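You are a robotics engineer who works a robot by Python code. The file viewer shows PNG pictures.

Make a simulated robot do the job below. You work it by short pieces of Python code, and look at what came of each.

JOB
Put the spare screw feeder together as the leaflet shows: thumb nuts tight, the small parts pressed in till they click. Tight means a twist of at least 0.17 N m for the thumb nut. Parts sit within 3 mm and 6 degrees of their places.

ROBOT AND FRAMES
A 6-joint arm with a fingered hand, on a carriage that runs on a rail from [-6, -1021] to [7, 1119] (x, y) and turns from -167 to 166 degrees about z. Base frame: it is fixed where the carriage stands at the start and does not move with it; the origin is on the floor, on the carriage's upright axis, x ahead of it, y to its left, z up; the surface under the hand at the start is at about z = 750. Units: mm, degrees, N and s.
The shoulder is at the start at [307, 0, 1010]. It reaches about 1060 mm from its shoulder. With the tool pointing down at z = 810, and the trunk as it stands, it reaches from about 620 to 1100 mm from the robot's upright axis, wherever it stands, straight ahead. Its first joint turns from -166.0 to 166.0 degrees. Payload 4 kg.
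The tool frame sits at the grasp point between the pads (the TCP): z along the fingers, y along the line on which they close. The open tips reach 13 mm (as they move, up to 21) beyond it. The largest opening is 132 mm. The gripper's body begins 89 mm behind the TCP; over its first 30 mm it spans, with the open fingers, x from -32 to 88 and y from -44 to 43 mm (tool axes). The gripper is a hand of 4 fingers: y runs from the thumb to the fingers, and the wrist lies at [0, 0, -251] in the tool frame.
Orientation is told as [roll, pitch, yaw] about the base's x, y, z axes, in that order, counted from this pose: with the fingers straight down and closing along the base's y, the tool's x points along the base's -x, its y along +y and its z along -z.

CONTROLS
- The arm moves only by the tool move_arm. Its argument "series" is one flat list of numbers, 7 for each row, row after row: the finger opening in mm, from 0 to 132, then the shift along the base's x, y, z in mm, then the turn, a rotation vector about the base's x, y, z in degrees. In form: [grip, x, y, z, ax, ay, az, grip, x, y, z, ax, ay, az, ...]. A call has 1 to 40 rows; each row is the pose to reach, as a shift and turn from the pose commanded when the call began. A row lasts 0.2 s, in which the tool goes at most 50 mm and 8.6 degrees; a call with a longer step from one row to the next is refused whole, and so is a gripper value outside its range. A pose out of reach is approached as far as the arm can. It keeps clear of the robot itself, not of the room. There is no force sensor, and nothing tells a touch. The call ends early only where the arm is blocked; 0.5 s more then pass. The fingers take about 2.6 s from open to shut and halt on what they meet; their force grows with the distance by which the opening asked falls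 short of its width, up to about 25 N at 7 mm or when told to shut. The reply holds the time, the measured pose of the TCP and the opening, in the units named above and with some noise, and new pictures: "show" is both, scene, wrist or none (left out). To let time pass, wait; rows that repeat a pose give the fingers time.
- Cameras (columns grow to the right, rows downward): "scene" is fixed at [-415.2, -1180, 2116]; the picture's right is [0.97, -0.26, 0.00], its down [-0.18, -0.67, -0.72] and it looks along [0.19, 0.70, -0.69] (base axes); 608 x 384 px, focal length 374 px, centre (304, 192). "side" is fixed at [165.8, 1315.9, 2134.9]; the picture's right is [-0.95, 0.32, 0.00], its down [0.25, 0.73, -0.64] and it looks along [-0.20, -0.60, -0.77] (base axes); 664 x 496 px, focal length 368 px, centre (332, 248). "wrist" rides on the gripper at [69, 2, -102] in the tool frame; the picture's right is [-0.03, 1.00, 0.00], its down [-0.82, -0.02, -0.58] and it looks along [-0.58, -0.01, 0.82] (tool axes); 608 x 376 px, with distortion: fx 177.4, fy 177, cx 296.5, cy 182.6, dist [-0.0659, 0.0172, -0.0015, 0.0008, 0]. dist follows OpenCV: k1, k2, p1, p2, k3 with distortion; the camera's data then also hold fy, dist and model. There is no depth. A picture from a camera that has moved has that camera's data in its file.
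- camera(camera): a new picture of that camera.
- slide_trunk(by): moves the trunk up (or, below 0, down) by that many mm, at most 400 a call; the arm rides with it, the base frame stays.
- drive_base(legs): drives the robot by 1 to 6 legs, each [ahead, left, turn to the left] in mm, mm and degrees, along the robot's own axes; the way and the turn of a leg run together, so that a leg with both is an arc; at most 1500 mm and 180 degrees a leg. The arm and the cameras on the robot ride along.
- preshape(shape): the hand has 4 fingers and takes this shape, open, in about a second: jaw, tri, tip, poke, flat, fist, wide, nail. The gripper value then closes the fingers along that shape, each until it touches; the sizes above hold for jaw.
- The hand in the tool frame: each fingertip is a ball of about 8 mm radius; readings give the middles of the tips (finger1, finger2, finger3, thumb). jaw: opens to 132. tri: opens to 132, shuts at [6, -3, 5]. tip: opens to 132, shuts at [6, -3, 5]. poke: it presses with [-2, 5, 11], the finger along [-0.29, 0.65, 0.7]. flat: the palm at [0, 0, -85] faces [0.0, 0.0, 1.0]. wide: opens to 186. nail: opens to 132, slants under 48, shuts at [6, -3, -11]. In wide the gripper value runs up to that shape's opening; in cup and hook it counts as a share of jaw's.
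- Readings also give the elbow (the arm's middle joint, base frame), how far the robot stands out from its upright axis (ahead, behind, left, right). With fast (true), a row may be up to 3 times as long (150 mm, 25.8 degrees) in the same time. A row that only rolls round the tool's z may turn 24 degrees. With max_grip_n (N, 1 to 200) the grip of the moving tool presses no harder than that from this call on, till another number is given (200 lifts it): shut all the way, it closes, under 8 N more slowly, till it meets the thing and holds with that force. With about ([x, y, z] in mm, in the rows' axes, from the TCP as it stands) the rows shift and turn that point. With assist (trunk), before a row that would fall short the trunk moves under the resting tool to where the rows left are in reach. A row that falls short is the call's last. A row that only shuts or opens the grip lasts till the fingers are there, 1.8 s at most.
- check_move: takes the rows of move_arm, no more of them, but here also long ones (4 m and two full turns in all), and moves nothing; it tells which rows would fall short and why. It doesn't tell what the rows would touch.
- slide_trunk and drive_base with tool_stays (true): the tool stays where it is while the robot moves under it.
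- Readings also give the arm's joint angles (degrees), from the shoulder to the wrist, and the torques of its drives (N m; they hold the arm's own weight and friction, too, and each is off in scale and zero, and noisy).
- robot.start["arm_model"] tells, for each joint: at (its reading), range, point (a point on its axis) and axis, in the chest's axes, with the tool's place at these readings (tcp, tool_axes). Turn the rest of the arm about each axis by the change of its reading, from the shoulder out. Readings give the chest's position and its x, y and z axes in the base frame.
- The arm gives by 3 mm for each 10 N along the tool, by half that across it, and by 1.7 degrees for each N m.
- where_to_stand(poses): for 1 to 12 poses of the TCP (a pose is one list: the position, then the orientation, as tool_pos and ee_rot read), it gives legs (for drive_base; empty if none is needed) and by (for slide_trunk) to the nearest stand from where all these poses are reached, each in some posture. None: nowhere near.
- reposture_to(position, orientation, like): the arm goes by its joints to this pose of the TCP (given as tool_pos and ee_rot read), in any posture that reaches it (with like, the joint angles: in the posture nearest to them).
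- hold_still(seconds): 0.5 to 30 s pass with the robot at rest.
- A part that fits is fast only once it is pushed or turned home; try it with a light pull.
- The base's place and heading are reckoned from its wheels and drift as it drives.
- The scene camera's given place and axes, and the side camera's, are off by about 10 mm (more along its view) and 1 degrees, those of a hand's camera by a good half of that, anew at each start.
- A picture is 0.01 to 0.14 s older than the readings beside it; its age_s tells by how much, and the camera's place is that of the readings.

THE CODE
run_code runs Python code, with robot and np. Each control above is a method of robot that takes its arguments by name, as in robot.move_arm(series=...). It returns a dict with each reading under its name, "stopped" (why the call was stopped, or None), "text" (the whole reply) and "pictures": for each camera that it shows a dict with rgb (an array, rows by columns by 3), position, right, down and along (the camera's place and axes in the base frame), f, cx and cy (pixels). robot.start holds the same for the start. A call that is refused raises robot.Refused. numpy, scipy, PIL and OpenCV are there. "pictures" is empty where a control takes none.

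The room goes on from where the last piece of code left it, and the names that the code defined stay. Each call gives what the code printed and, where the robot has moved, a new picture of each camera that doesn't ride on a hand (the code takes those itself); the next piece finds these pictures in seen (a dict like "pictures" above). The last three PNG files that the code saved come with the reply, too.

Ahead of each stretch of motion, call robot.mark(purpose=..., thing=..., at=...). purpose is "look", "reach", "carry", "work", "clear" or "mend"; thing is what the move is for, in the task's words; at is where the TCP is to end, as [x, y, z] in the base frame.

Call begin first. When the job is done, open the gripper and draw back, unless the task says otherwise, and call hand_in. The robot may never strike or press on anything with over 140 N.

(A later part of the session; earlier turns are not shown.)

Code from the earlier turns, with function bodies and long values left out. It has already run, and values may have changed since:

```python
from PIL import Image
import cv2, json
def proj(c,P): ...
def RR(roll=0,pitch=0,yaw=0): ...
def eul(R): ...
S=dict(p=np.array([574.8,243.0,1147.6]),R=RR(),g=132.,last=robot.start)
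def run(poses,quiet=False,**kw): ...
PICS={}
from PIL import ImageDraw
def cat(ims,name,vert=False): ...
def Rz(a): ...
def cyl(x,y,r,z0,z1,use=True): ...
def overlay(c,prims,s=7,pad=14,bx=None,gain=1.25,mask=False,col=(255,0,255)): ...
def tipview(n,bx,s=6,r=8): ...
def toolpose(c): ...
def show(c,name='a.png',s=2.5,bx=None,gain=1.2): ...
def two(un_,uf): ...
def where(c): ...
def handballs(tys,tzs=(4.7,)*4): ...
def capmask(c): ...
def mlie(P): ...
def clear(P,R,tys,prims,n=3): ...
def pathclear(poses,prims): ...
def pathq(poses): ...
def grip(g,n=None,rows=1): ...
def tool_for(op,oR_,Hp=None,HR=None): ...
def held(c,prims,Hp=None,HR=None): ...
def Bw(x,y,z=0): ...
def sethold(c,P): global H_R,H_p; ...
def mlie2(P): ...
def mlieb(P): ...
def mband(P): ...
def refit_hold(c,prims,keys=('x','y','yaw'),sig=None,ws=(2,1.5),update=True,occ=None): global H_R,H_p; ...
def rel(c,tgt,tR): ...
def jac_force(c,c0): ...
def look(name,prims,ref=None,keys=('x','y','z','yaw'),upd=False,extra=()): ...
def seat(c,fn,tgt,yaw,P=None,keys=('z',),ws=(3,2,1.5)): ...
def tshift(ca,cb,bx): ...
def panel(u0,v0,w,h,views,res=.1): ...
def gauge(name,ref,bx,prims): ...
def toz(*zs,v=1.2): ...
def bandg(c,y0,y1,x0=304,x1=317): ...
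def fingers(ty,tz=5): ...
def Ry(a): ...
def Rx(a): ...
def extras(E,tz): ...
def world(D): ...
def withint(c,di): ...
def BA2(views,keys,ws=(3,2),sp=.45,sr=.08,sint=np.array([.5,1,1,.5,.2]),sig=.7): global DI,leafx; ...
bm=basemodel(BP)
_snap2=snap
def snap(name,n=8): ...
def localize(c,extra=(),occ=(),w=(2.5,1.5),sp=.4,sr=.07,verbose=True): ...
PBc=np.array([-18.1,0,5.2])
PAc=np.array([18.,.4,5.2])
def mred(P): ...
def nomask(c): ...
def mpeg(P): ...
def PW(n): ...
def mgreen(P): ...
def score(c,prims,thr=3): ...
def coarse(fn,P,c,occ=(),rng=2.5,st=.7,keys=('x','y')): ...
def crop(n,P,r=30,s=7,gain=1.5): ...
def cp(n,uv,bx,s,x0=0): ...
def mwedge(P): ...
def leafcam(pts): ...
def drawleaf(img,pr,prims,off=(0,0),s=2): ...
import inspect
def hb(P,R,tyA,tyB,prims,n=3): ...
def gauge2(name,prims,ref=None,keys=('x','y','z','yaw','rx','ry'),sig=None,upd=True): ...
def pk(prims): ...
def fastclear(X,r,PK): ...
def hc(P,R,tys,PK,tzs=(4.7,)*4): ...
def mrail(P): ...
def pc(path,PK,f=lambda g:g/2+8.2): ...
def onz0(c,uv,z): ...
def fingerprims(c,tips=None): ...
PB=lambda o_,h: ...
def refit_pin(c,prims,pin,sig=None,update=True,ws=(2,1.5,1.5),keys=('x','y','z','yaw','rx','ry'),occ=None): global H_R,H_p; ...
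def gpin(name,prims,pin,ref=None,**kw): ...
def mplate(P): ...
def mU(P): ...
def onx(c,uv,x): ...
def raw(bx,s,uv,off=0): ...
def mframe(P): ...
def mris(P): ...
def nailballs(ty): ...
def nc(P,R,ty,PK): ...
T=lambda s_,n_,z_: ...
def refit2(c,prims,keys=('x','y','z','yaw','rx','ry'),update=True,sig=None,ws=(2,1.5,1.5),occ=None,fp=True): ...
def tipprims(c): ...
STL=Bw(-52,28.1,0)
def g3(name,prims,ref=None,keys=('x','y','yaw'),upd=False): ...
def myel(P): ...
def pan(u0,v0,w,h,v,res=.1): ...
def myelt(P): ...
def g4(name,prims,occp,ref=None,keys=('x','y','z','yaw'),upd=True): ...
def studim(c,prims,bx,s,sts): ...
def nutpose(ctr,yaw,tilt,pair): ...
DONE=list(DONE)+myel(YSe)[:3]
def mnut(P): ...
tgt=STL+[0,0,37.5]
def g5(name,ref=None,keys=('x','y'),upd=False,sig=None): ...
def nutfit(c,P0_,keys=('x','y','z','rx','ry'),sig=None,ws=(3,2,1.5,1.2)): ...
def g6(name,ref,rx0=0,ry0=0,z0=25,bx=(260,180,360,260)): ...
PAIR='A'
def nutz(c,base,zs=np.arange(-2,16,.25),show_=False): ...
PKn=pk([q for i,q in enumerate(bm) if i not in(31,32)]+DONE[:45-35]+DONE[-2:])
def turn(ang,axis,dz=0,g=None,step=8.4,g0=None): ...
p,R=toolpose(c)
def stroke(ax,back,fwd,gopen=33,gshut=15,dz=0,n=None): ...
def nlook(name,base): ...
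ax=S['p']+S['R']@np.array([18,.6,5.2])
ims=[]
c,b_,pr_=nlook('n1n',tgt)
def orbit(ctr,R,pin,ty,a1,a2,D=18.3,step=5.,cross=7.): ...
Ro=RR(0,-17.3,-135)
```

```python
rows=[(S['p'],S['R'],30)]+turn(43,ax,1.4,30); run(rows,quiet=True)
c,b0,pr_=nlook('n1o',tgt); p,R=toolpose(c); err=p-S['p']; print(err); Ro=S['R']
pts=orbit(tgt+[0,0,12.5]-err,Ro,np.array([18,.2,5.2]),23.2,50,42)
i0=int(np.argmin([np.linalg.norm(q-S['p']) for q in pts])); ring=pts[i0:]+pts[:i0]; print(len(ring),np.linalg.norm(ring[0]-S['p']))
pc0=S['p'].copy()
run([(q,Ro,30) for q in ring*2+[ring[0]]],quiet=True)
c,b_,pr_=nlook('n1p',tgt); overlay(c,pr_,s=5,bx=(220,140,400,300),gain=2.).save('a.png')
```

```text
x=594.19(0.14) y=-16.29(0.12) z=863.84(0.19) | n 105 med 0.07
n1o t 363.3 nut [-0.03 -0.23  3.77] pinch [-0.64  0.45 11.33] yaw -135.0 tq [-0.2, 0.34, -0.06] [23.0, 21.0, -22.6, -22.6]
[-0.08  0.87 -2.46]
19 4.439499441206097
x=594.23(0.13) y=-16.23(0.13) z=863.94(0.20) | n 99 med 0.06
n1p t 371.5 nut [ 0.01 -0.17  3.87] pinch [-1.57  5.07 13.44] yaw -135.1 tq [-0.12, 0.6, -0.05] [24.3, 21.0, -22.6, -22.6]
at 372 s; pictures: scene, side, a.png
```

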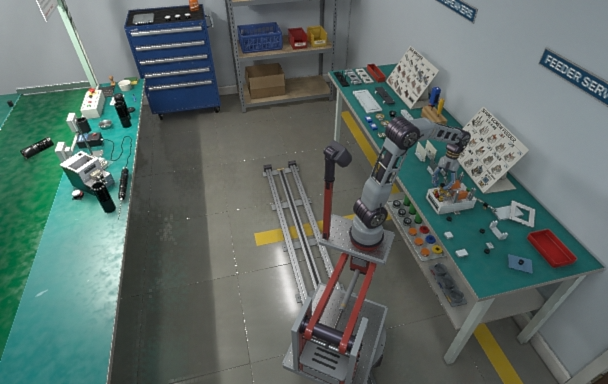

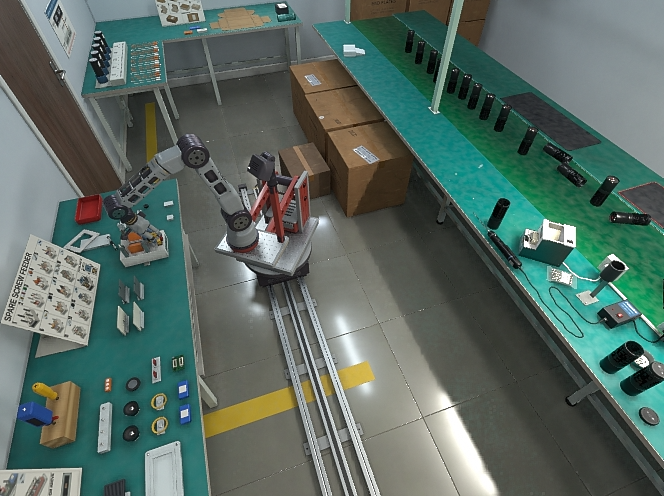

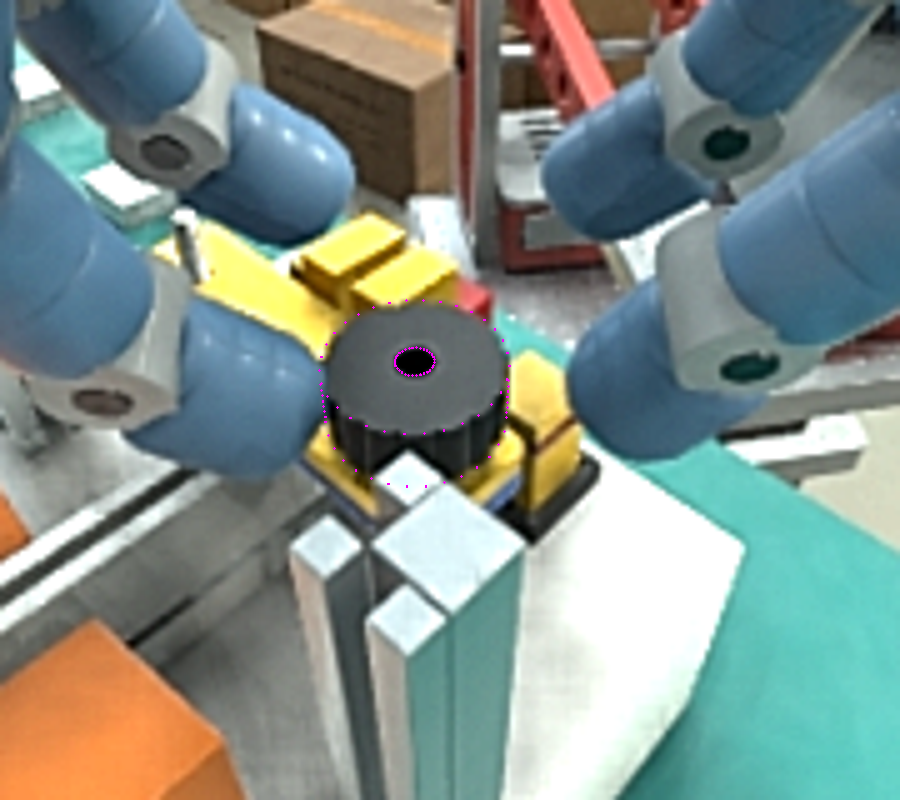

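```python
import inspect
c,b_,pr_=nlook('k1',tgt)
print(S['p'],eul(S['R']),S['g'])
overlay(c,pr_,s=2)
print(PAc,PBc)
print(S['last']['text'])
```

```text
x=594.24(0.14) y=-16.22(0.13) z=863.96(0.20) | n 99 med 0.06
k1 t 371.5 nut [ 0.02 -0.16  3.89] pinch [-1.57  5.07 13.44] yaw -135.1 tq [-0.12, 0.6, -0.05] [24.3, 21.0, -22.6, -22.6]
[580.48 -23.47 872.59] [  -0.25  -17.07 -135.1 ] 30
[18.   0.4  5.2] [-18.1   0.    5.2]
t: 371.5
tool_pos: [580.5, -23.1, 871.9]
ee_rot: [-0.3, -16.7, -135.1]
grip_width: 30.7
shape: tip
fingertips: [[18.2, 24.3, 4.6], [-17.9, 21.0, 5.1], [-17.5, -22.6, 5.1], [17.9, -22.6, 5.1]]
joint angles: [39.9, 8.0, 0.0, 108.6, -8.8, 77.9, 60.6]
joint torques: [0.17, -12.23, 0.32, -8.14, -0.12, 0.6, -0.05]
elbow: [289.5, -49.3, 1244.0]
joints allow a turn about the tool's z of: [110.0, -230.0]
trunk travel left (down, up): [-145.0, 483.0]
robot x, y, heading: [-2.5, -321.4, 52.3]
stands out: [1406.0, 820.0, 1116.0, 668.0]
chest position: [192.2, -68.8, 830.8]
chest axes: [[0.6108, 0.7918, 0.0], [-0.7918, 0.6108, 0.0], [0.0, 0.0, 1.0]]
at 372 s; pictures: none, as the robot has not moved
```

```python
cat([show(c,None,2,(0,0,608,376),1.3),overlay(c,pr_,s=8,pad=25)],'a.png',True)
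```

```text
at 372 s; pictures: a.png
```

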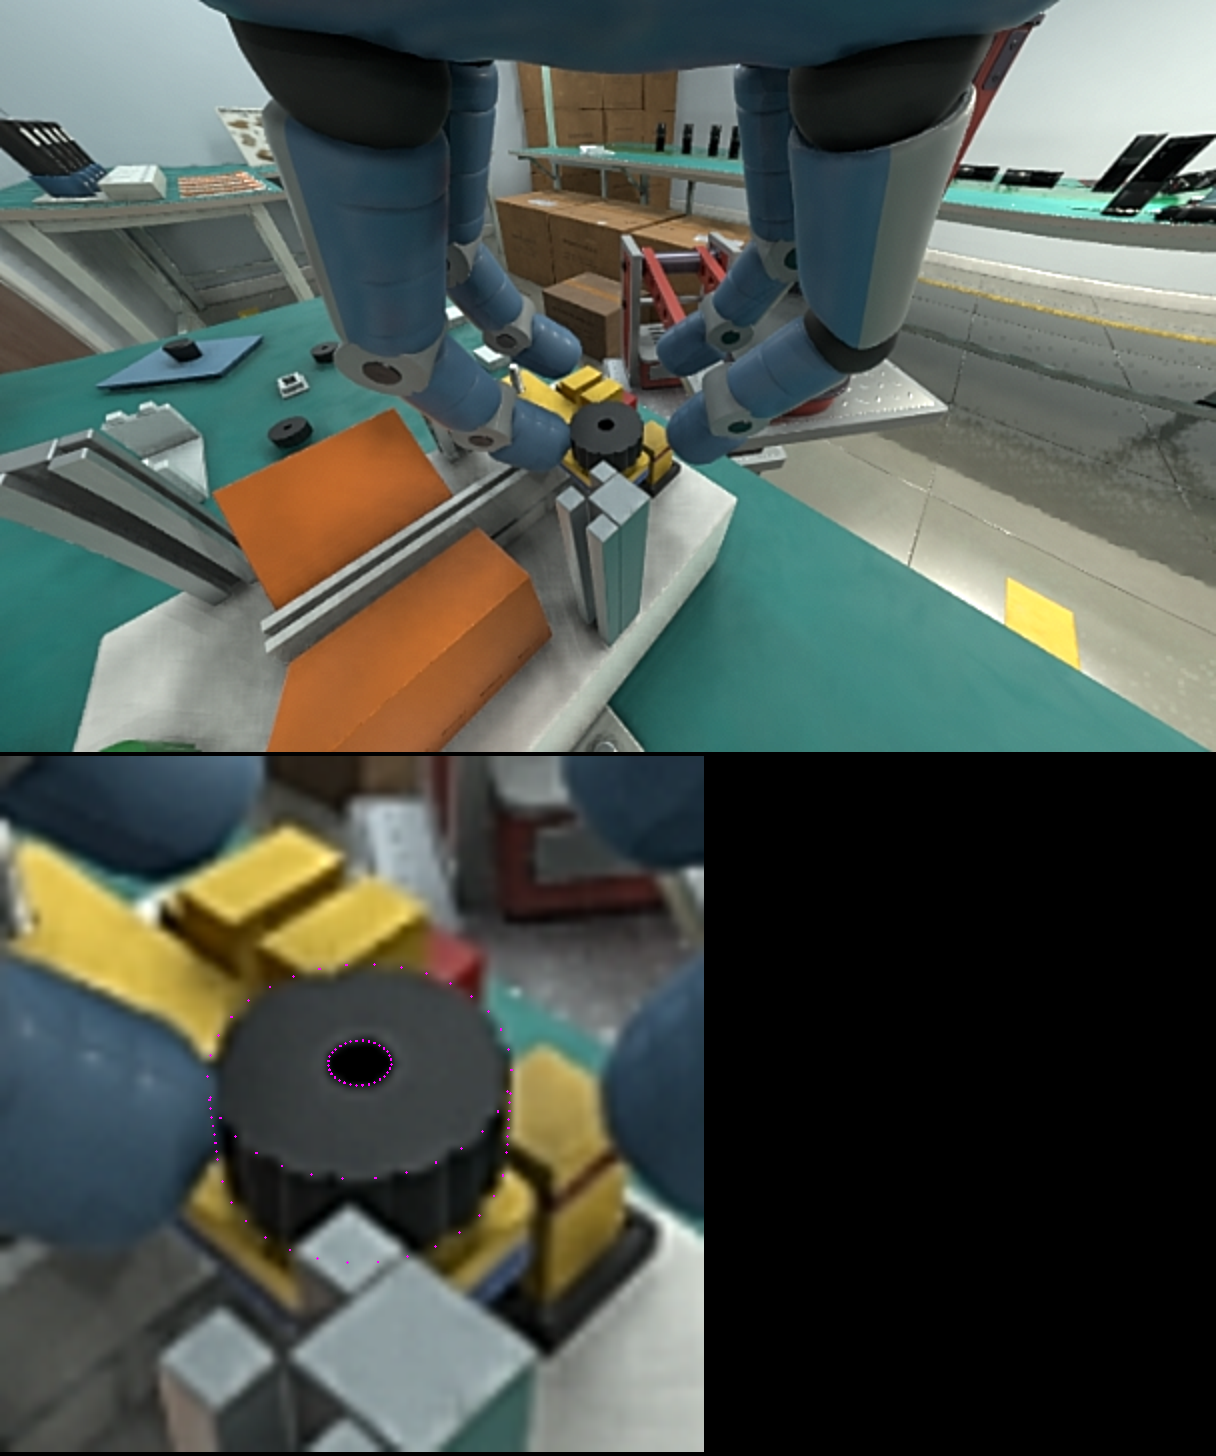

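```python
sp,sR=S['p'].copy(),S['R'].copy()
S['p']=pc0.copy(); S['R']=Ro
b=turn(44,ax,0,33); 
# blend from the present offset to the centred swing over the first rows
off=sp-pc0; b=[(p+off*max(0,1-(k+1)/3),R,g) for k,(p,R,g) in enumerate(b)]
S['p'],S['R']=b[-1][0],b[-1][1]; rows=b+[(S['p'],S['R'],15)]+turn(-88,ax,0,15); S['p'],S['R']=sp,sR
robot.mark(purpose='work',thing='thumb nut',at=[float(x) for x in rows[-1][0]])
r=run(rows,quiet=True)
c,b_,pr_=nlook('k2',tgt); overlay(c,pr_,s=8,pad=25).save('a.png')
```

```text
x=594.18(0.16) y=-16.07(0.05) z=864.21(0.17) | n 69 med 0.06
k2 t 376.8 nut [-0.04 -0.01  4.13] pinch [ 0.24  1.18 12.09] yaw -179.3 tq [0.39, 1.12, -0.07] [19.0, 6.1, -6.6, -15.8]
at 377 s; pictures: scene, side, a.png
```

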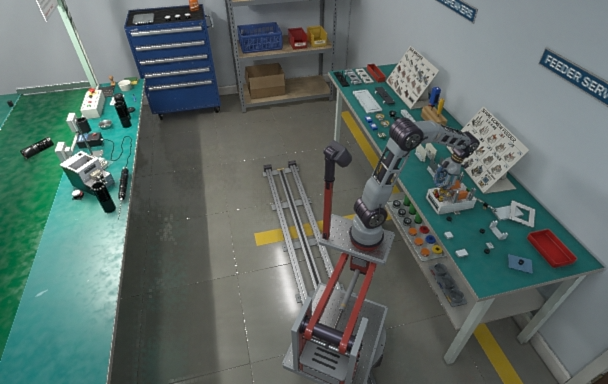

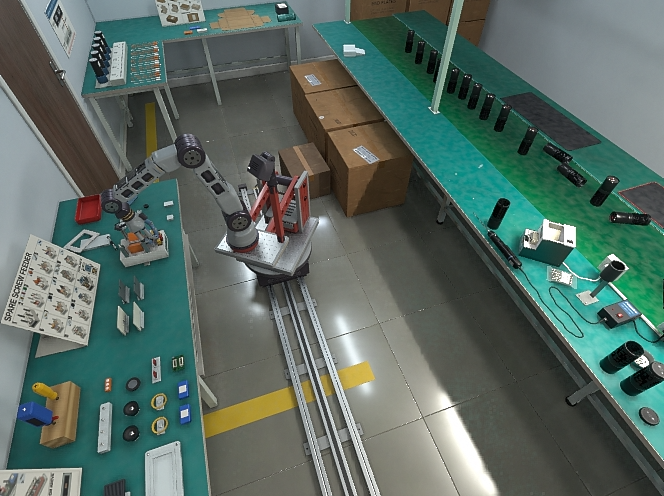

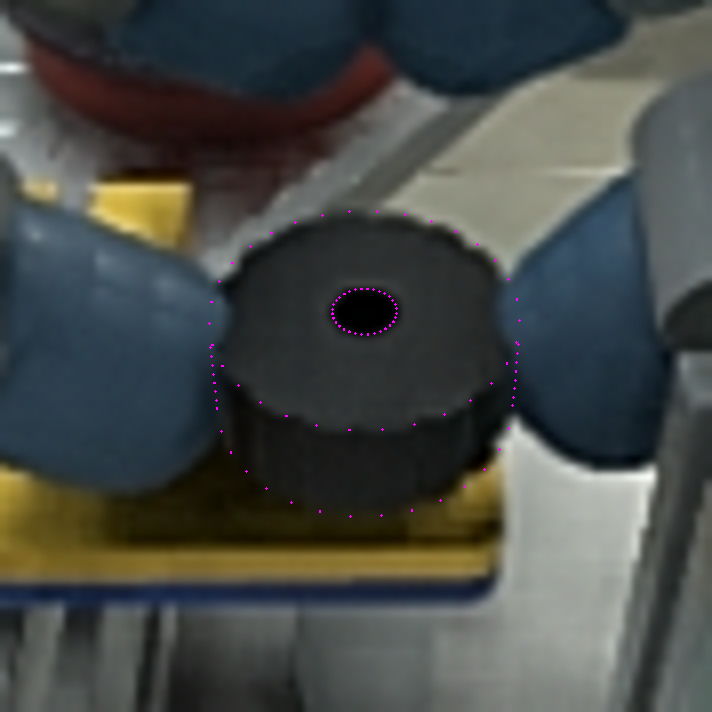

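```python
for k in range(6):
    r=stroke(ax,88,88,dz=-0.15)
    print(r['t'],r['joint_torques'][4:] if 'joint_torques' in r else [k for k in r.keys()],[t[1] for t in r['fingertips']])
c,b_,pr_=nlook('k3',tgt); overlay(c,pr_,s=8,pad=25).save('a.png')
```

```text
384.3 ['stopped', 'text', 't', 'tool_pos', 'ee_rot', 'grip_width', 'shape', 'fingertips', 'joint angles', 'joint torques', 'elbow', "joints allow a turn about the tool's z of", 'trunk travel left (down, up)', 'robot x, y, heading', 'stands out', 'chest position', 'chest axes', 'pictures'] [19.0, 8.1, -6.6, -16.6]
391.7 ['stopped', 'text', 't', 'tool_pos', 'ee_rot', 'grip_width', 'shape', 'fingertips', 'joint angles', 'joint torques', 'elbow', "joints allow a turn about the tool's z of", 'trunk travel left (down, up)', 'robot x, y, heading', 'stands out', 'chest position', 'chest axes', 'pictures'] [18.3, 6.6, -6.6, -16.6]
399.0 ['stopped', 'text', 't', 'tool_pos', 'ee_rot', 'grip_width', 'shape', 'fingertips', 'joint angles', 'joint torques', 'elbow', "joints allow a turn about the tool's z of", 'trunk travel left (down, up)', 'robot x, y, heading', 'stands out', 'chest position', 'chest axes', 'pictures'] [18.6, 7.5, -7.0, -17.0]
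406.3 ['stopped', 'text', 't', 'tool_pos', 'ee_rot', 'grip_width', 'shape', 'fingertips', 'joint angles', 'joint torques', 'elbow', "joints allow a turn about the tool's z of", 'trunk travel left (down, up)', 'robot x, y, heading', 'stands out', 'chest position', 'chest axes', 'pictures'] [18.9, 7.1, -4.2, -17.0]
413.6 ['stopped', 'text', 't', 'tool_pos', 'ee_rot', 'grip_width', 'shape', 'fingertips', 'joint angles', 'joint torques', 'elbow', "joints allow a turn about the tool's z of", 'trunk travel left (down, up)', 'robot x, y, heading', 'stands out', 'chest position', 'chest axes', 'pictures'] [18.9, 5.0, -7.1, -17.0]
421.0 ['stopped', 'text', 't', 'tool_pos', 'ee_rot', 'grip_width', 'shape', 'fingertips', 'joint angles', 'joint torques', 'elbow', "joints allow a turn about the tool's z of", 'trunk travel left (down, up)', 'robot x, y, heading', 'stands out', 'chest position', 'chest axes', 'pictures'] [18.4, 5.7, -7.1, -16.6]
x=594.23(0.15) y=-16.10(0.08) z=862.87(0.18) | n 73 med 0.21
k3 t 421.0 nut [ 0.01 -0.03  2.79] pinch [ 1.44  1.12 11.17] yaw -179.2 tq [0.53, 1.23, -0.04] [18.4, 5.7, -7.1, -16.6]
at 421 s; pictures: scene, side, a.png
```

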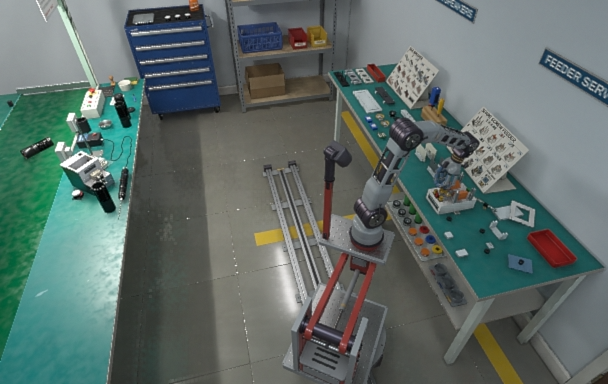

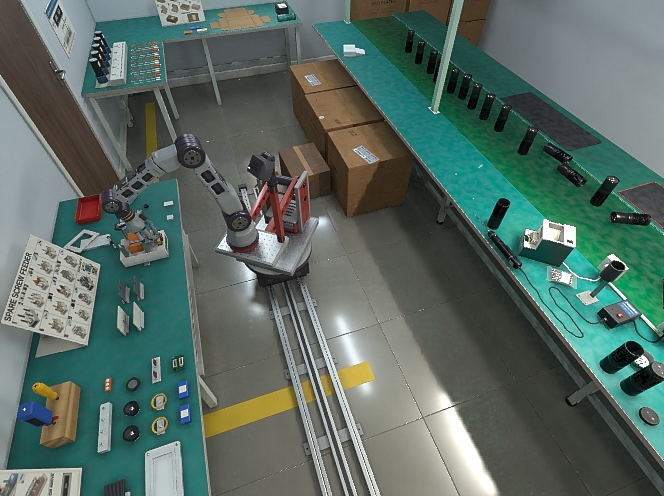

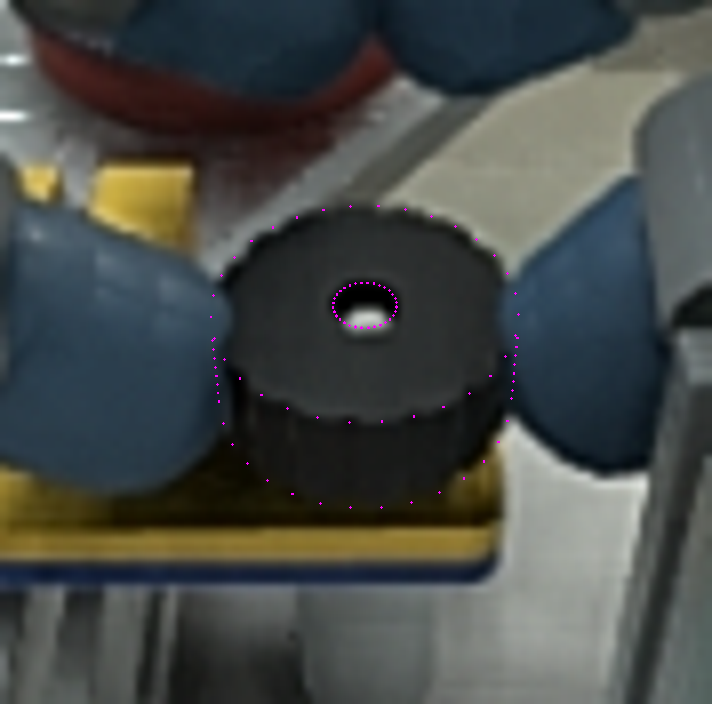

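```python
for k in range(6):
    r=stroke(ax,88,88,dz=-0.05)
    print(r['t'],r['joint torques'][4:],[t[1] for t in r['fingertips']],r['ee_rot'])
c,b_,pr_=nlook('k4',tgt); cat([show(c,None,2,(100,50,508,326),1.3),overlay(c,pr_,s=6,pad=25)],'a.png')
```

```text
428.6 [0.5, 0.53, -0.12] [19.3, 9.7, -8.0, -16.7] [-0.2, -16.7, -179.3]
436.0 [0.4, 0.94, -0.12] [18.1, 6.4, -6.0, -15.3] [-0.1, -17.0, -179.2]
443.3 [0.58, 0.93, -0.1] [19.1, 5.7, -7.6, -16.7] [-0.2, -16.7, -179.6]
450.9 [0.43, 1.22, -0.12] [18.8, 12.0, -10.2, -17.2] [-0.4, -16.6, -179.2]
458.0 [0.64, 0.76, -0.07] [18.9, 8.5, -9.4, -17.3] [-0.2, -16.7, -179.4]
465.2 [-0.05, 1.49, -0.08] [17.8, 6.8, -8.6, -17.0] [-0.3, -16.6, -179.1]
x=594.23(0.15) y=-16.05(0.14) z=866.85(0.18) | n 24 med 0.14
k4 t 465.2 nut [0.01 0.02 6.77] pinch [ 1.88  0.59 11.89] yaw -179.0 tq [-0.05, 1.49, -0.08] [17.8, 6.8, -8.6, -17.0]
at 465 s; pictures: scene, side, a.png
```

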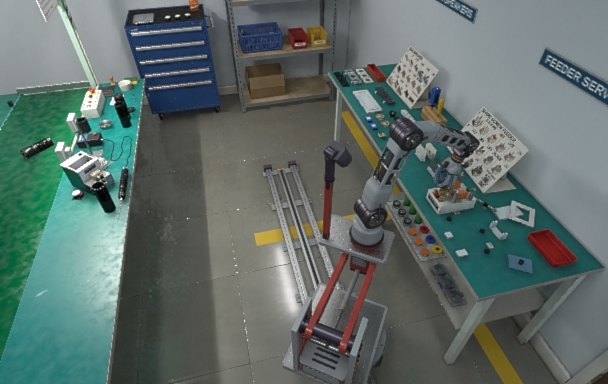

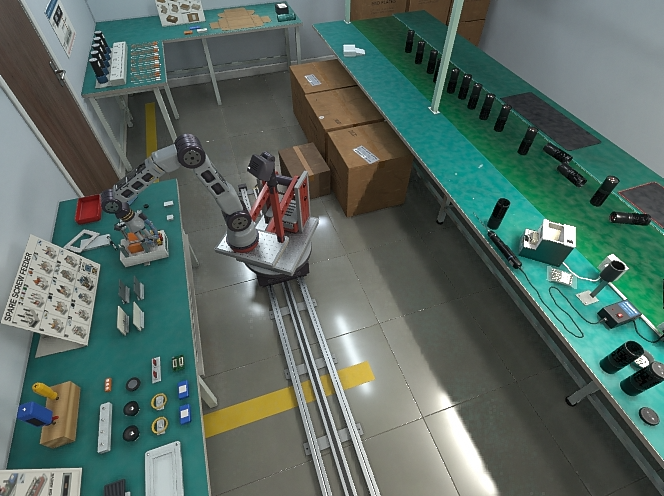

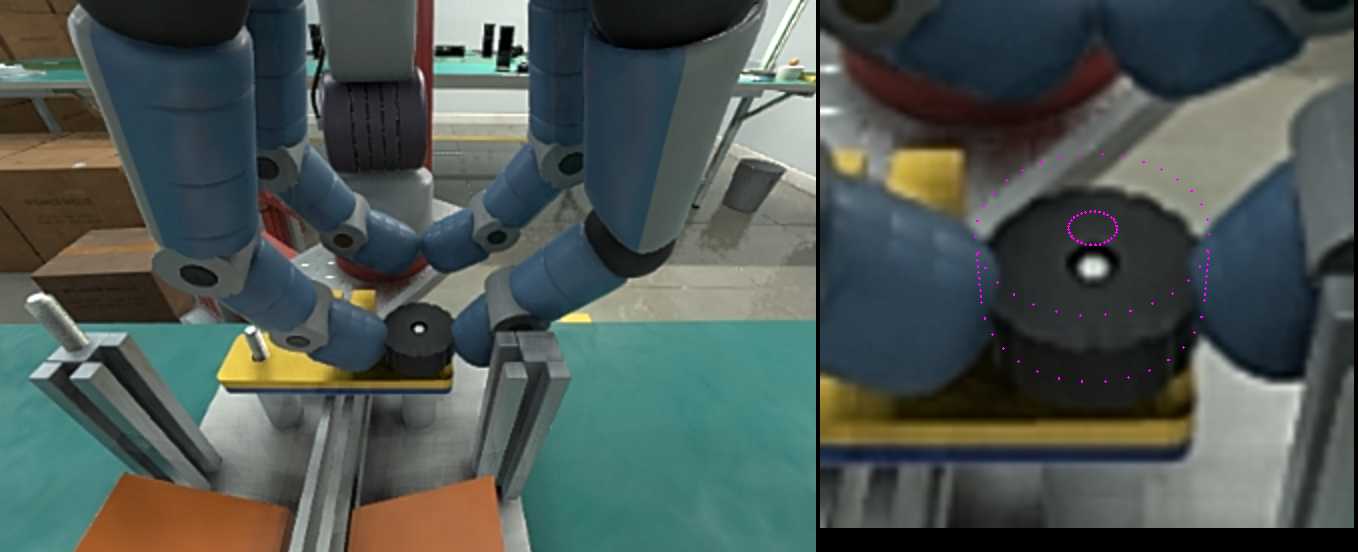

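```python
def nutz2(c,base,z0):
    c=PICS[c] if isinstance(c,str) else c
    P,pr_,bt,R_=nutfit(c,dict(x=base[0],y=base[1],z=base[2]+z0+12.7,rx=0,ry=0,yaw=0),keys=('x','y','z'),sig=dict(x=.15,y=.15,z=3),ws=(2.5,1.5,1.2))
    return bt-base,pr_
def nlook2(name,base,z0):
    c=snap(name); localize(c,occ=[cyl(base[0],base[1],13.5,base[2],base[2]+19)]+fingerprims(c),verbose=False); p,R=toolpose(c); b_,pr_=nutz2(c,base,z0)
    print(name,'t',S['last']['t'],'nut',b_,'pinch',p+R@(PAc if PAIR=='A' else PBc)-base,'yaw',round(eul(R)[2],1),'tq',c['tq'][4:],[t[1] for t in c['tips']]); return c,b_,pr_
b_,pr_=nutz2('k4',tgt,1.5); print(b_, c['e']); overlay(c,pr_,s=8,pad=25).save('a.png')
```

```text
x=594.16(0.18) y=-16.13(0.10) z=862.03(0.19) | n 71 med 0.17
[-0.05 -0.06  1.96] [ 0.76  0.39 -0.27 -0.05  0.07  0.06]
at 465 s; pictures: a.png
```

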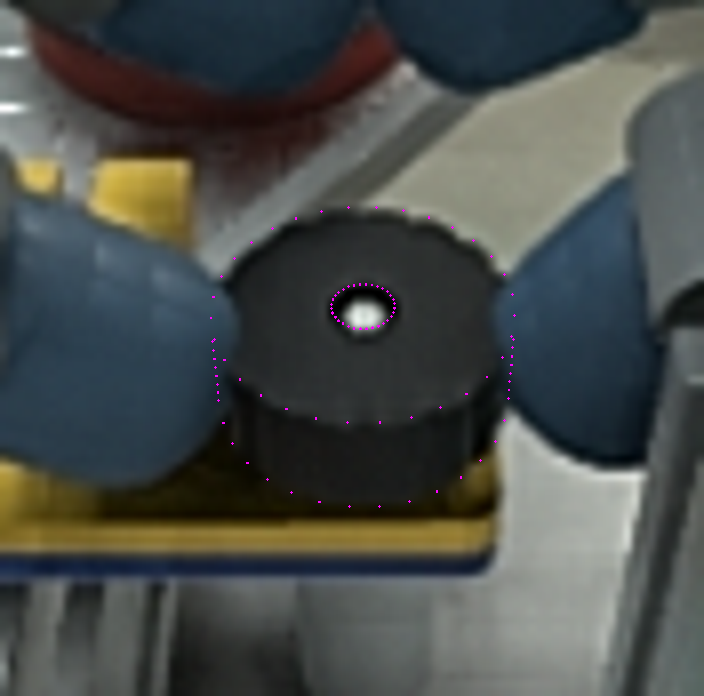

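```python
b=turn(88,ax,0,33); run([(S['p'],S['R'],33)]+b,quiet=True)
c,b_,pr_=nlook2('k5',tgt,1.7); where(c); cat([show(c,None,2,(100,50,508,326),1.3),overlay(c,pr_,s=6,pad=25)],'a.png')
p,R=toolpose(c); print(S['p']+S['R']@PAc-tgt, ax-tgt)
```

```text
x=594.22(0.05) y=-16.10(0.15) z=862.19(0.16) | n 139 med 0.1
k5 t 469.0 nut [-0.   -0.03  2.12] pinch [-0.63  2.1  11.03] yaw -91.0 tq [-0.33, 0.24, -0.05] [24.5, 23.8, -23.8, -23.3]
tool [592.98 -29.67 868.6 ] [ -0.6  -16.84 -90.98] err [ 0.06  2.67 -1.56] [0.24 0.33 0.02]
[-0.63 -0.61 12.53] [-0.43 -0.62 11.93]
at 469 s; pictures: scene, side, a.png
```

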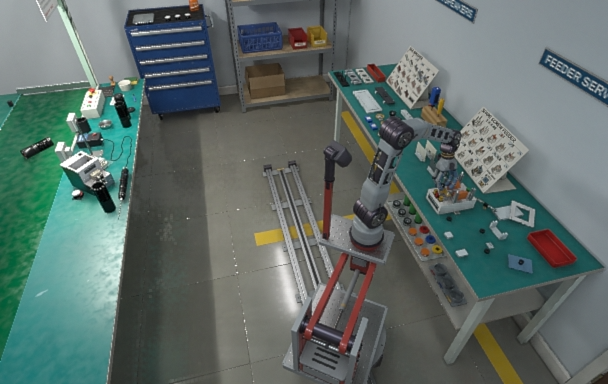

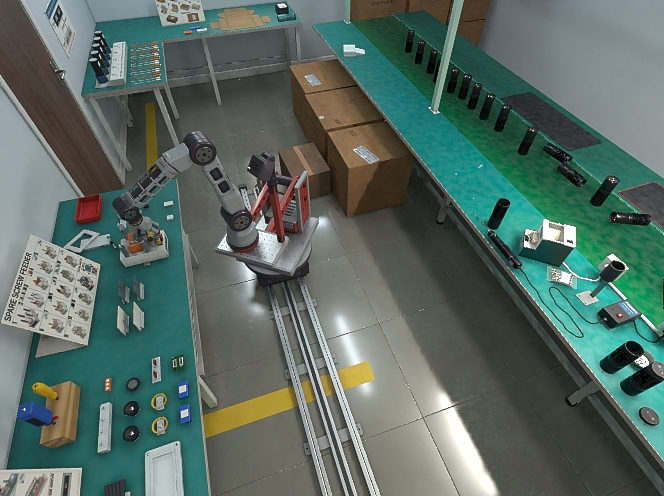

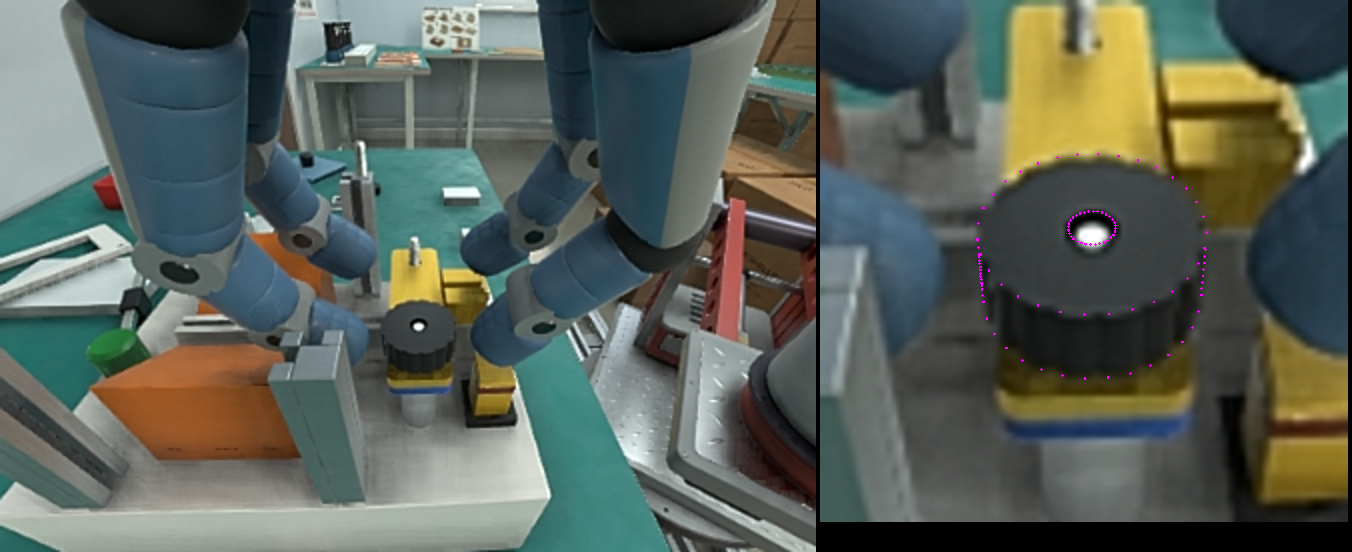

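```python
run([(S['p']+[0.2,-1.3,-0.2],S['R'],33),(S['p']+[0.2,-1.3,-0.2],S['R'],15)],quiet=True)
c1,b_,pr1=nlook2('k6',tgt,1.9)
run(turn(-88,ax,0,15),quiet=True)
c2,b_,pr2=nlook2('k7',tgt,1.7)
cat([crop(c1,tgt+[0,0,12],34,10,2.2),crop(c2,tgt+[0,0,12],34,10,2.2)],'a.png')
```

```text
x=594.21(0.08) y=-16.09(0.15) z=862.44(0.17) | n 73 med 0.19
k6 t 470.3 nut [-0.01 -0.02  2.36] pinch [-0.91  1.19 10.94] yaw -91.1 tq [-0.69, 0.45, -0.05] [18.5, 5.6, -6.3, -15.9]
x=594.21(0.15) y=-16.20(0.11) z=861.94(0.17) | n 74 med 0.21
k7 t 473.1 nut [-0.01 -0.13  1.87] pinch [-0.75  1.34 11.37] yaw -179.1 tq [0.44, 0.87, -0.1] [19.8, 13.0, -12.1, -16.7]
 (274, 181, 342, 249)
 (273, 184, 341, 252)
at 473 s; pictures: scene, side, a.png
```

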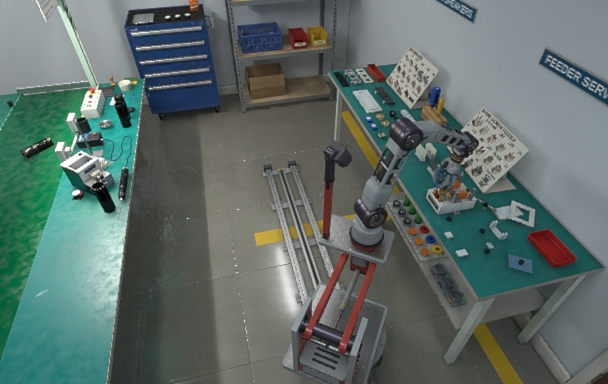

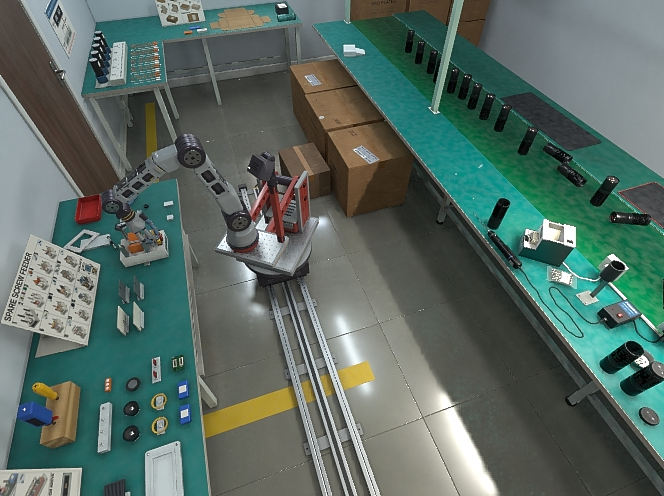

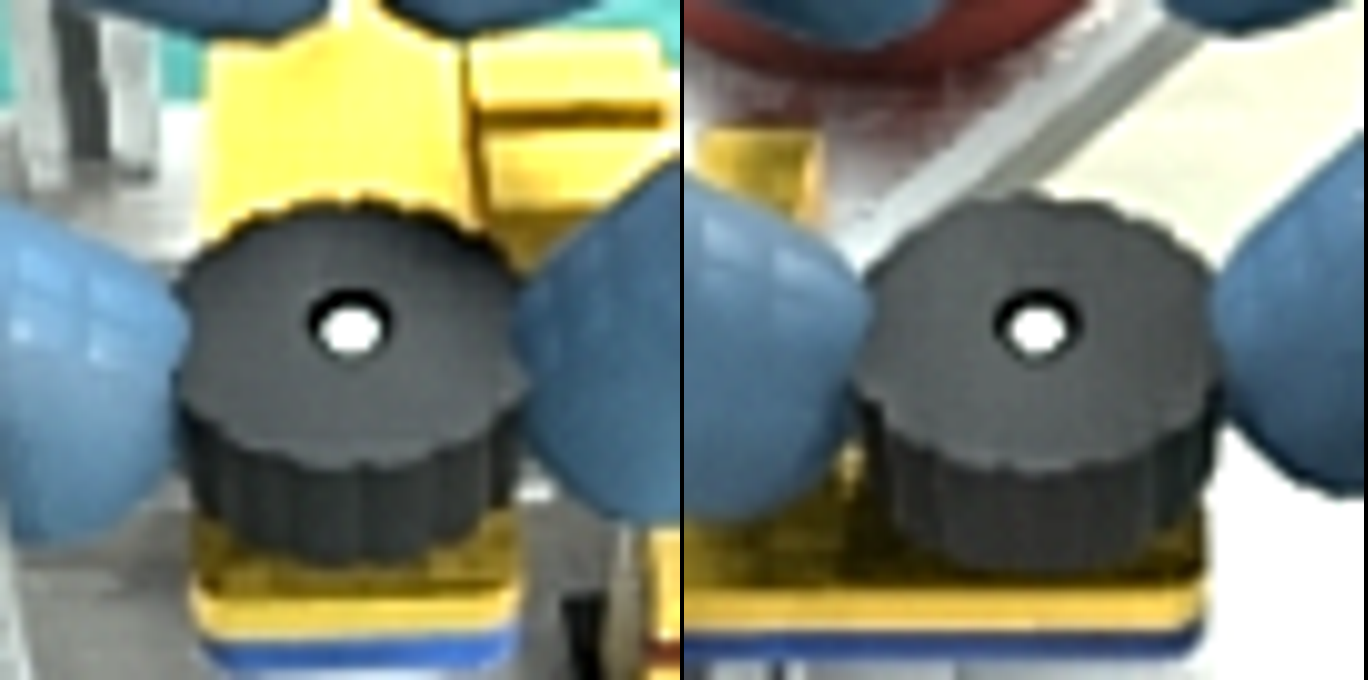

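```python
def strokes(n,ax,ang=88,dz=0,thr=0.12,base=-0.09):
    for k in range(n):
        r=stroke(ax,ang,ang,dz=dz)
        print(r['t'],r['joint torques'][4:],[t[1] for t in r['fingertips']],r['ee_rot'],round(eul(S['R'])[2],1))
        if abs(r['joint torques'][6]-base)>thr: print('resist'); break
strokes(4,ax)
c,b_,pr_=nlook2('k8',tgt,1.1); cat([crop(c,tgt+[0,0,12],34,10,2.2),overlay(c,pr_,s=6,pad=25)],'a.png')
```

```text
480.4 [0.31, -0.1, -0.04] [19.8, 12.8, -12.8, -17.2] [-0.1, -16.8, -179.3] -179.1
488.0 [0.55, 0.16, -0.09] [19.0, 5.8, -6.4, -16.9] [-0.2, -17.1, -178.7] -179.1
495.2 [0.59, 0.45, -0.05] [18.3, 6.0, -6.5, -16.9] [-0.5, -17.1, -179.0] -179.1
502.3 [-0.14, 0.3, -0.02] [19.2, 7.1, -9.8, -16.9] [-0.4, -17.0, -179.2] -179.1
x=594.20(0.15) y=-16.13(0.10) z=861.85(0.18) | n 70 med 0.2
k8 t 502.3 nut [-0.02 -0.06  1.78] pinch [-0.66  0.98 11.35] yaw -179.2 tq [-0.14, 0.3, -0.02] [19.2, 7.1, -9.8, -16.9]
 (274, 183, 342, 251)
at 502 s; pictures: scene, side, a.png
```

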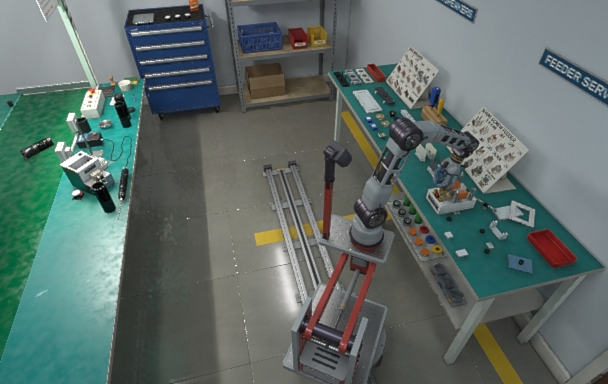

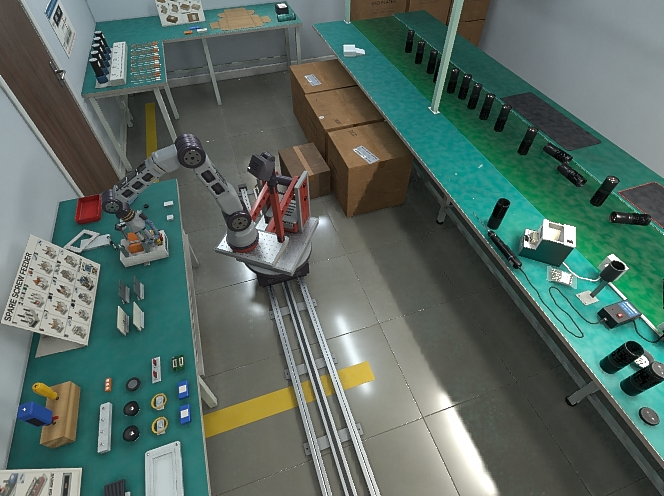

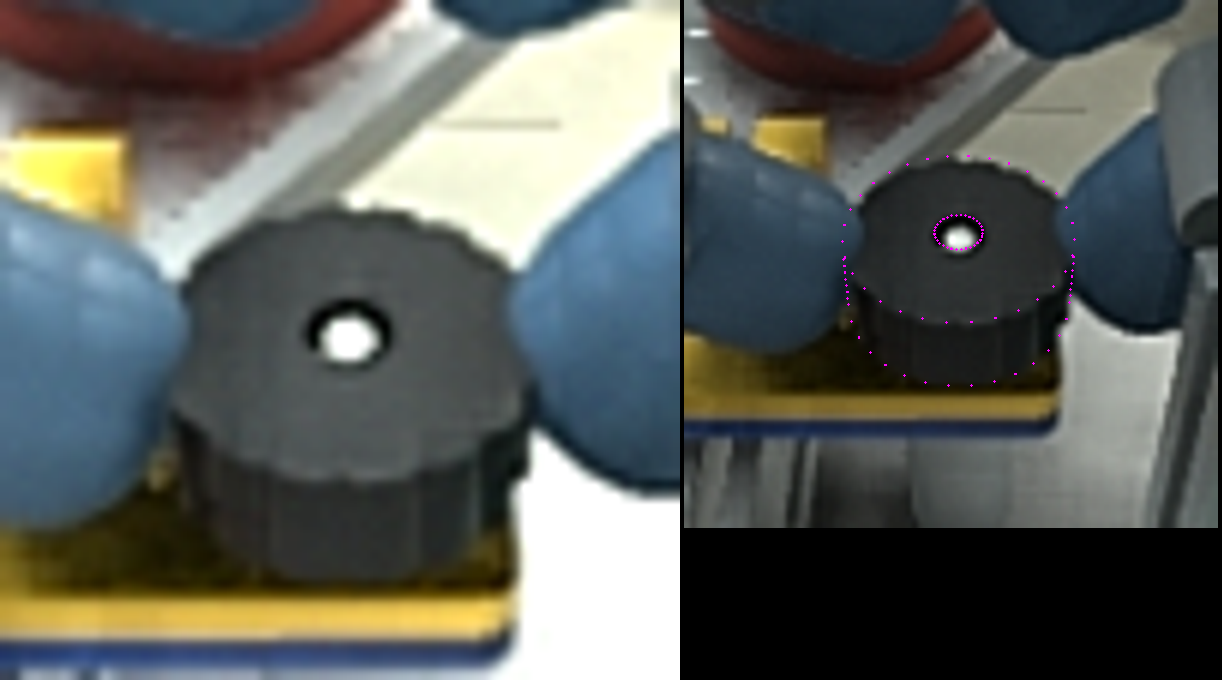

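```python
from scipy.ndimage import map_coordinates as mc
def polar(n,base,z,rs=np.arange(0,15,.1),ts=np.arange(0,360,.5)):
    c=PICS[n]; g=c['rgb'].astype(np.float32)
    T,R_=np.meshgrid(np.radians(ts),rs); P=base+np.c_[(R_*np.cos(T)).ravel(),(R_*np.sin(T)).ravel(),np.full(T.size,z+12.7)]
    uv=proj(c,P); im=np.stack([mc(g[...,k],[uv[:,1],uv[:,0]],order=3) for k in range(3)],-1).reshape(len(rs),len(ts),3); return im
ims=[]
for n,z in [('k1',3.89),('k2',4.13),('k3',2.79),('k4',1.96),('k5',2.12),('k6',2.2),('k7',1.87),('k8',1.78)]:
    im=polar(n,tgt,z,rs=np.arange(9,17,.08),ts=np.arange(0,360,.25)); im=np.clip((im/255)**.8*255*2.2,0,255).astype(np.uint8); I=Image.fromarray(im[::-1]); d=ImageDraw.Draw(I); d.text((2,2),n,fill=(255,0,0))
    for a in range(0,360,30): d.line([a*4,92,a*4,100],fill=(255,0,0))
    ims.append(I)
cat(ims,'a.png',True)
```

```text
code206:8: RuntimeWarning: invalid value encountered in power
  im=polar(n,tgt,z,rs=np.arange(9,17,.08),ts=np.arange(0,360,.25)); im=np.clip((im/255)**.8*255*2.2,0,255).astype(np.uint8); I=Image.fromarray(im[::-1]); d=ImageDraw.Draw(I); d.text((2,2),n,fill=(255,0,0))
code206:8: RuntimeWarning: invalid value encountered in cast
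  im=polar(n,tgt,z,rs=np.arange(9,17,.08),ts=np.arange(0,360,.25)); im=np.clip((im/255)**.8*255*2.2,0,255).astype(np.uint8); I=Image.fromarray(im[::-1]); d=ImageDraw.Draw(I); d.text((2,2),n,fill=(255,0,0))
at 502 s; pictures: a.png
```

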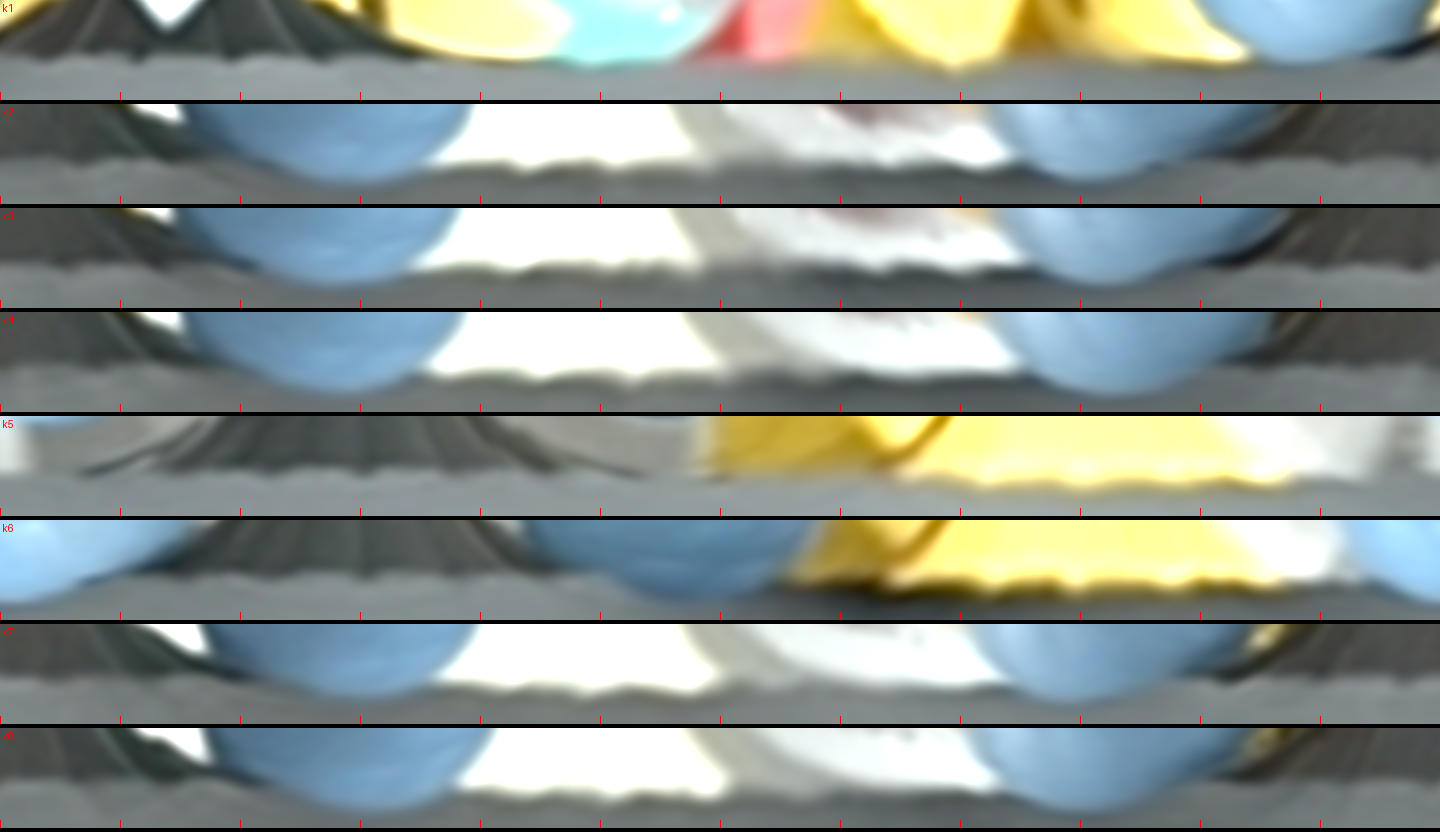

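```python
def phase(n,base,z,N=16):
    """phase of the knurl's notches in the base frame, from the rim's near and far edges"""
    c=PICS[n]; ts=np.arange(0,360,.5); rs=np.arange(10.5,14.5,.05); im=polar(n,base,z,rs,ts).mean(-1)
    g=np.abs(np.gradient(cv2.GaussianBlur(im.astype(np.float32),(0,0),2),axis=0)); w=g**3; e=(w*rs[:,None]).sum(0)/w.sum(0)
    az=np.degrees(np.arctan2(*(c['position']-base)[[1,0]])); out=[]
    for a0 in(az,az+180):
        d=(ts-a0+180)%360-180; m=np.abs(d)<45; A=np.c_[np.ones(m.sum()),d[m],d[m]**2,np.cos(np.radians(N*ts[m])),np.sin(np.radians(N*ts[m]))]
        s=np.linalg.lstsq(A,e[m],rcond=None)[0]; out.append((round((np.degrees(np.arctan2(-s[4],-s[3]))/N)%(360/N),1),round(np.hypot(s[3],s[4]),2)))
    return out
for n,z in [('k1',3.89),('k2',4.13),('k3',2.79),('k4',1.96),('k5',2.12),('k6',2.2),('k7',1.87),('k8',1.78)]: print(n,phase(n,tgt,z))
b=turn(44,ax,0,33); run([(S['p'],S['R'],33)]+b+[(b[-1][0],b[-1][1],15)],quiet=True)
c,b_,pr_=nlook2('k9',tgt,1.8); print(phase('k9',tgt,1.8))
for i in range(2):
    r=run(turn(-8,ax,0,15),quiet=True); c,b_,pr_=nlook2('k9%d'%i,tgt,1.8); print(phase('k9%d'%i,tgt,1.8),eul(S['R']))
cat([crop(n,tgt+[0,0,12],26,9,2.2) for n in('k9','k90','k91')],'a.png')
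```

```text
k1 [(np.float64(11.7), np.float64(0.24)), (np.float64(12.2), np.float64(0.38))]
k2 [(np.float64(20.6), np.float64(0.24)), (np.float64(20.1), np.float64(0.19))]
k3 [(np.float64(15.8), np.float64(0.25)), (np.float64(16.3), np.float64(0.15))]
k4 [(np.float64(1.2), np.float64(0.19)), (np.float64(0.4), np.float64(0.14))]
k5 [(np.float64(0.9), np.float64(0.18)), (np.float64(21.9), np.float64(0.1))]
k6 [(np.float64(0.9), np.float64(0.23)), (np.float64(0.1), np.float64(0.23))]
k7 [(np.float64(14.0), np.float64(0.15)), (np.float64(12.9), np.float64(0.3))]
k8 [(np.float64(20.2), np.float64(0.17)), (np.float64(16.9), np.float64(0.31))]
x=594.29(0.17) y=-16.15(0.17) z=861.75(0.24) | n 69 med 0.2
k9 t 506.3 nut [ 0.08 -0.09  1.67] pinch [-0.63  0.45 10.59] yaw -134.9 tq [-0.37, 0.28, -0.06] [19.2, 8.0, -5.4, -16.3]
[(np.float64(17.1), np.float64(0.1)), (np.float64(5.2), np.float64(0.35))]
x=594.41(0.29) y=-16.13(0.19) z=861.85(0.35) | n 72 med 0.23
k90 t 507.0 nut [ 0.19 -0.06  1.78] pinch [-0.82  0.5  10.79] yaw -142.9 tq [-0.31, 0.83, -0.01] [19.2, 9.3, -7.4, -16.6]
[(np.float64(22.0), np.float64(0.26)), (np.float64(9.6), np.float64(0.32))] [  -0.25  -17.07 -143.1 ]
x=594.24(0.15) y=-16.14(0.11) z=861.61(0.19) | n 71 med 0.18
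k91 t 507.8 nut [ 0.02 -0.08  1.54] pinch [-1.11  0.32 10.46] yaw -150.7 tq [-0.1, 0.48, -0.02] [19.2, 8.2, -5.7, -15.5]
[(np.float64(18.7), np.float64(0.21)), (np.float64(22.3), np.float64(0.4))] [  -0.25  -17.07 -151.1 ]
k9 (282, 190, 334, 242)
k90 (282, 191, 334, 243)
k91 (282, 191, 334, 243)
at 508 s; pictures: scene, side, a.png
```

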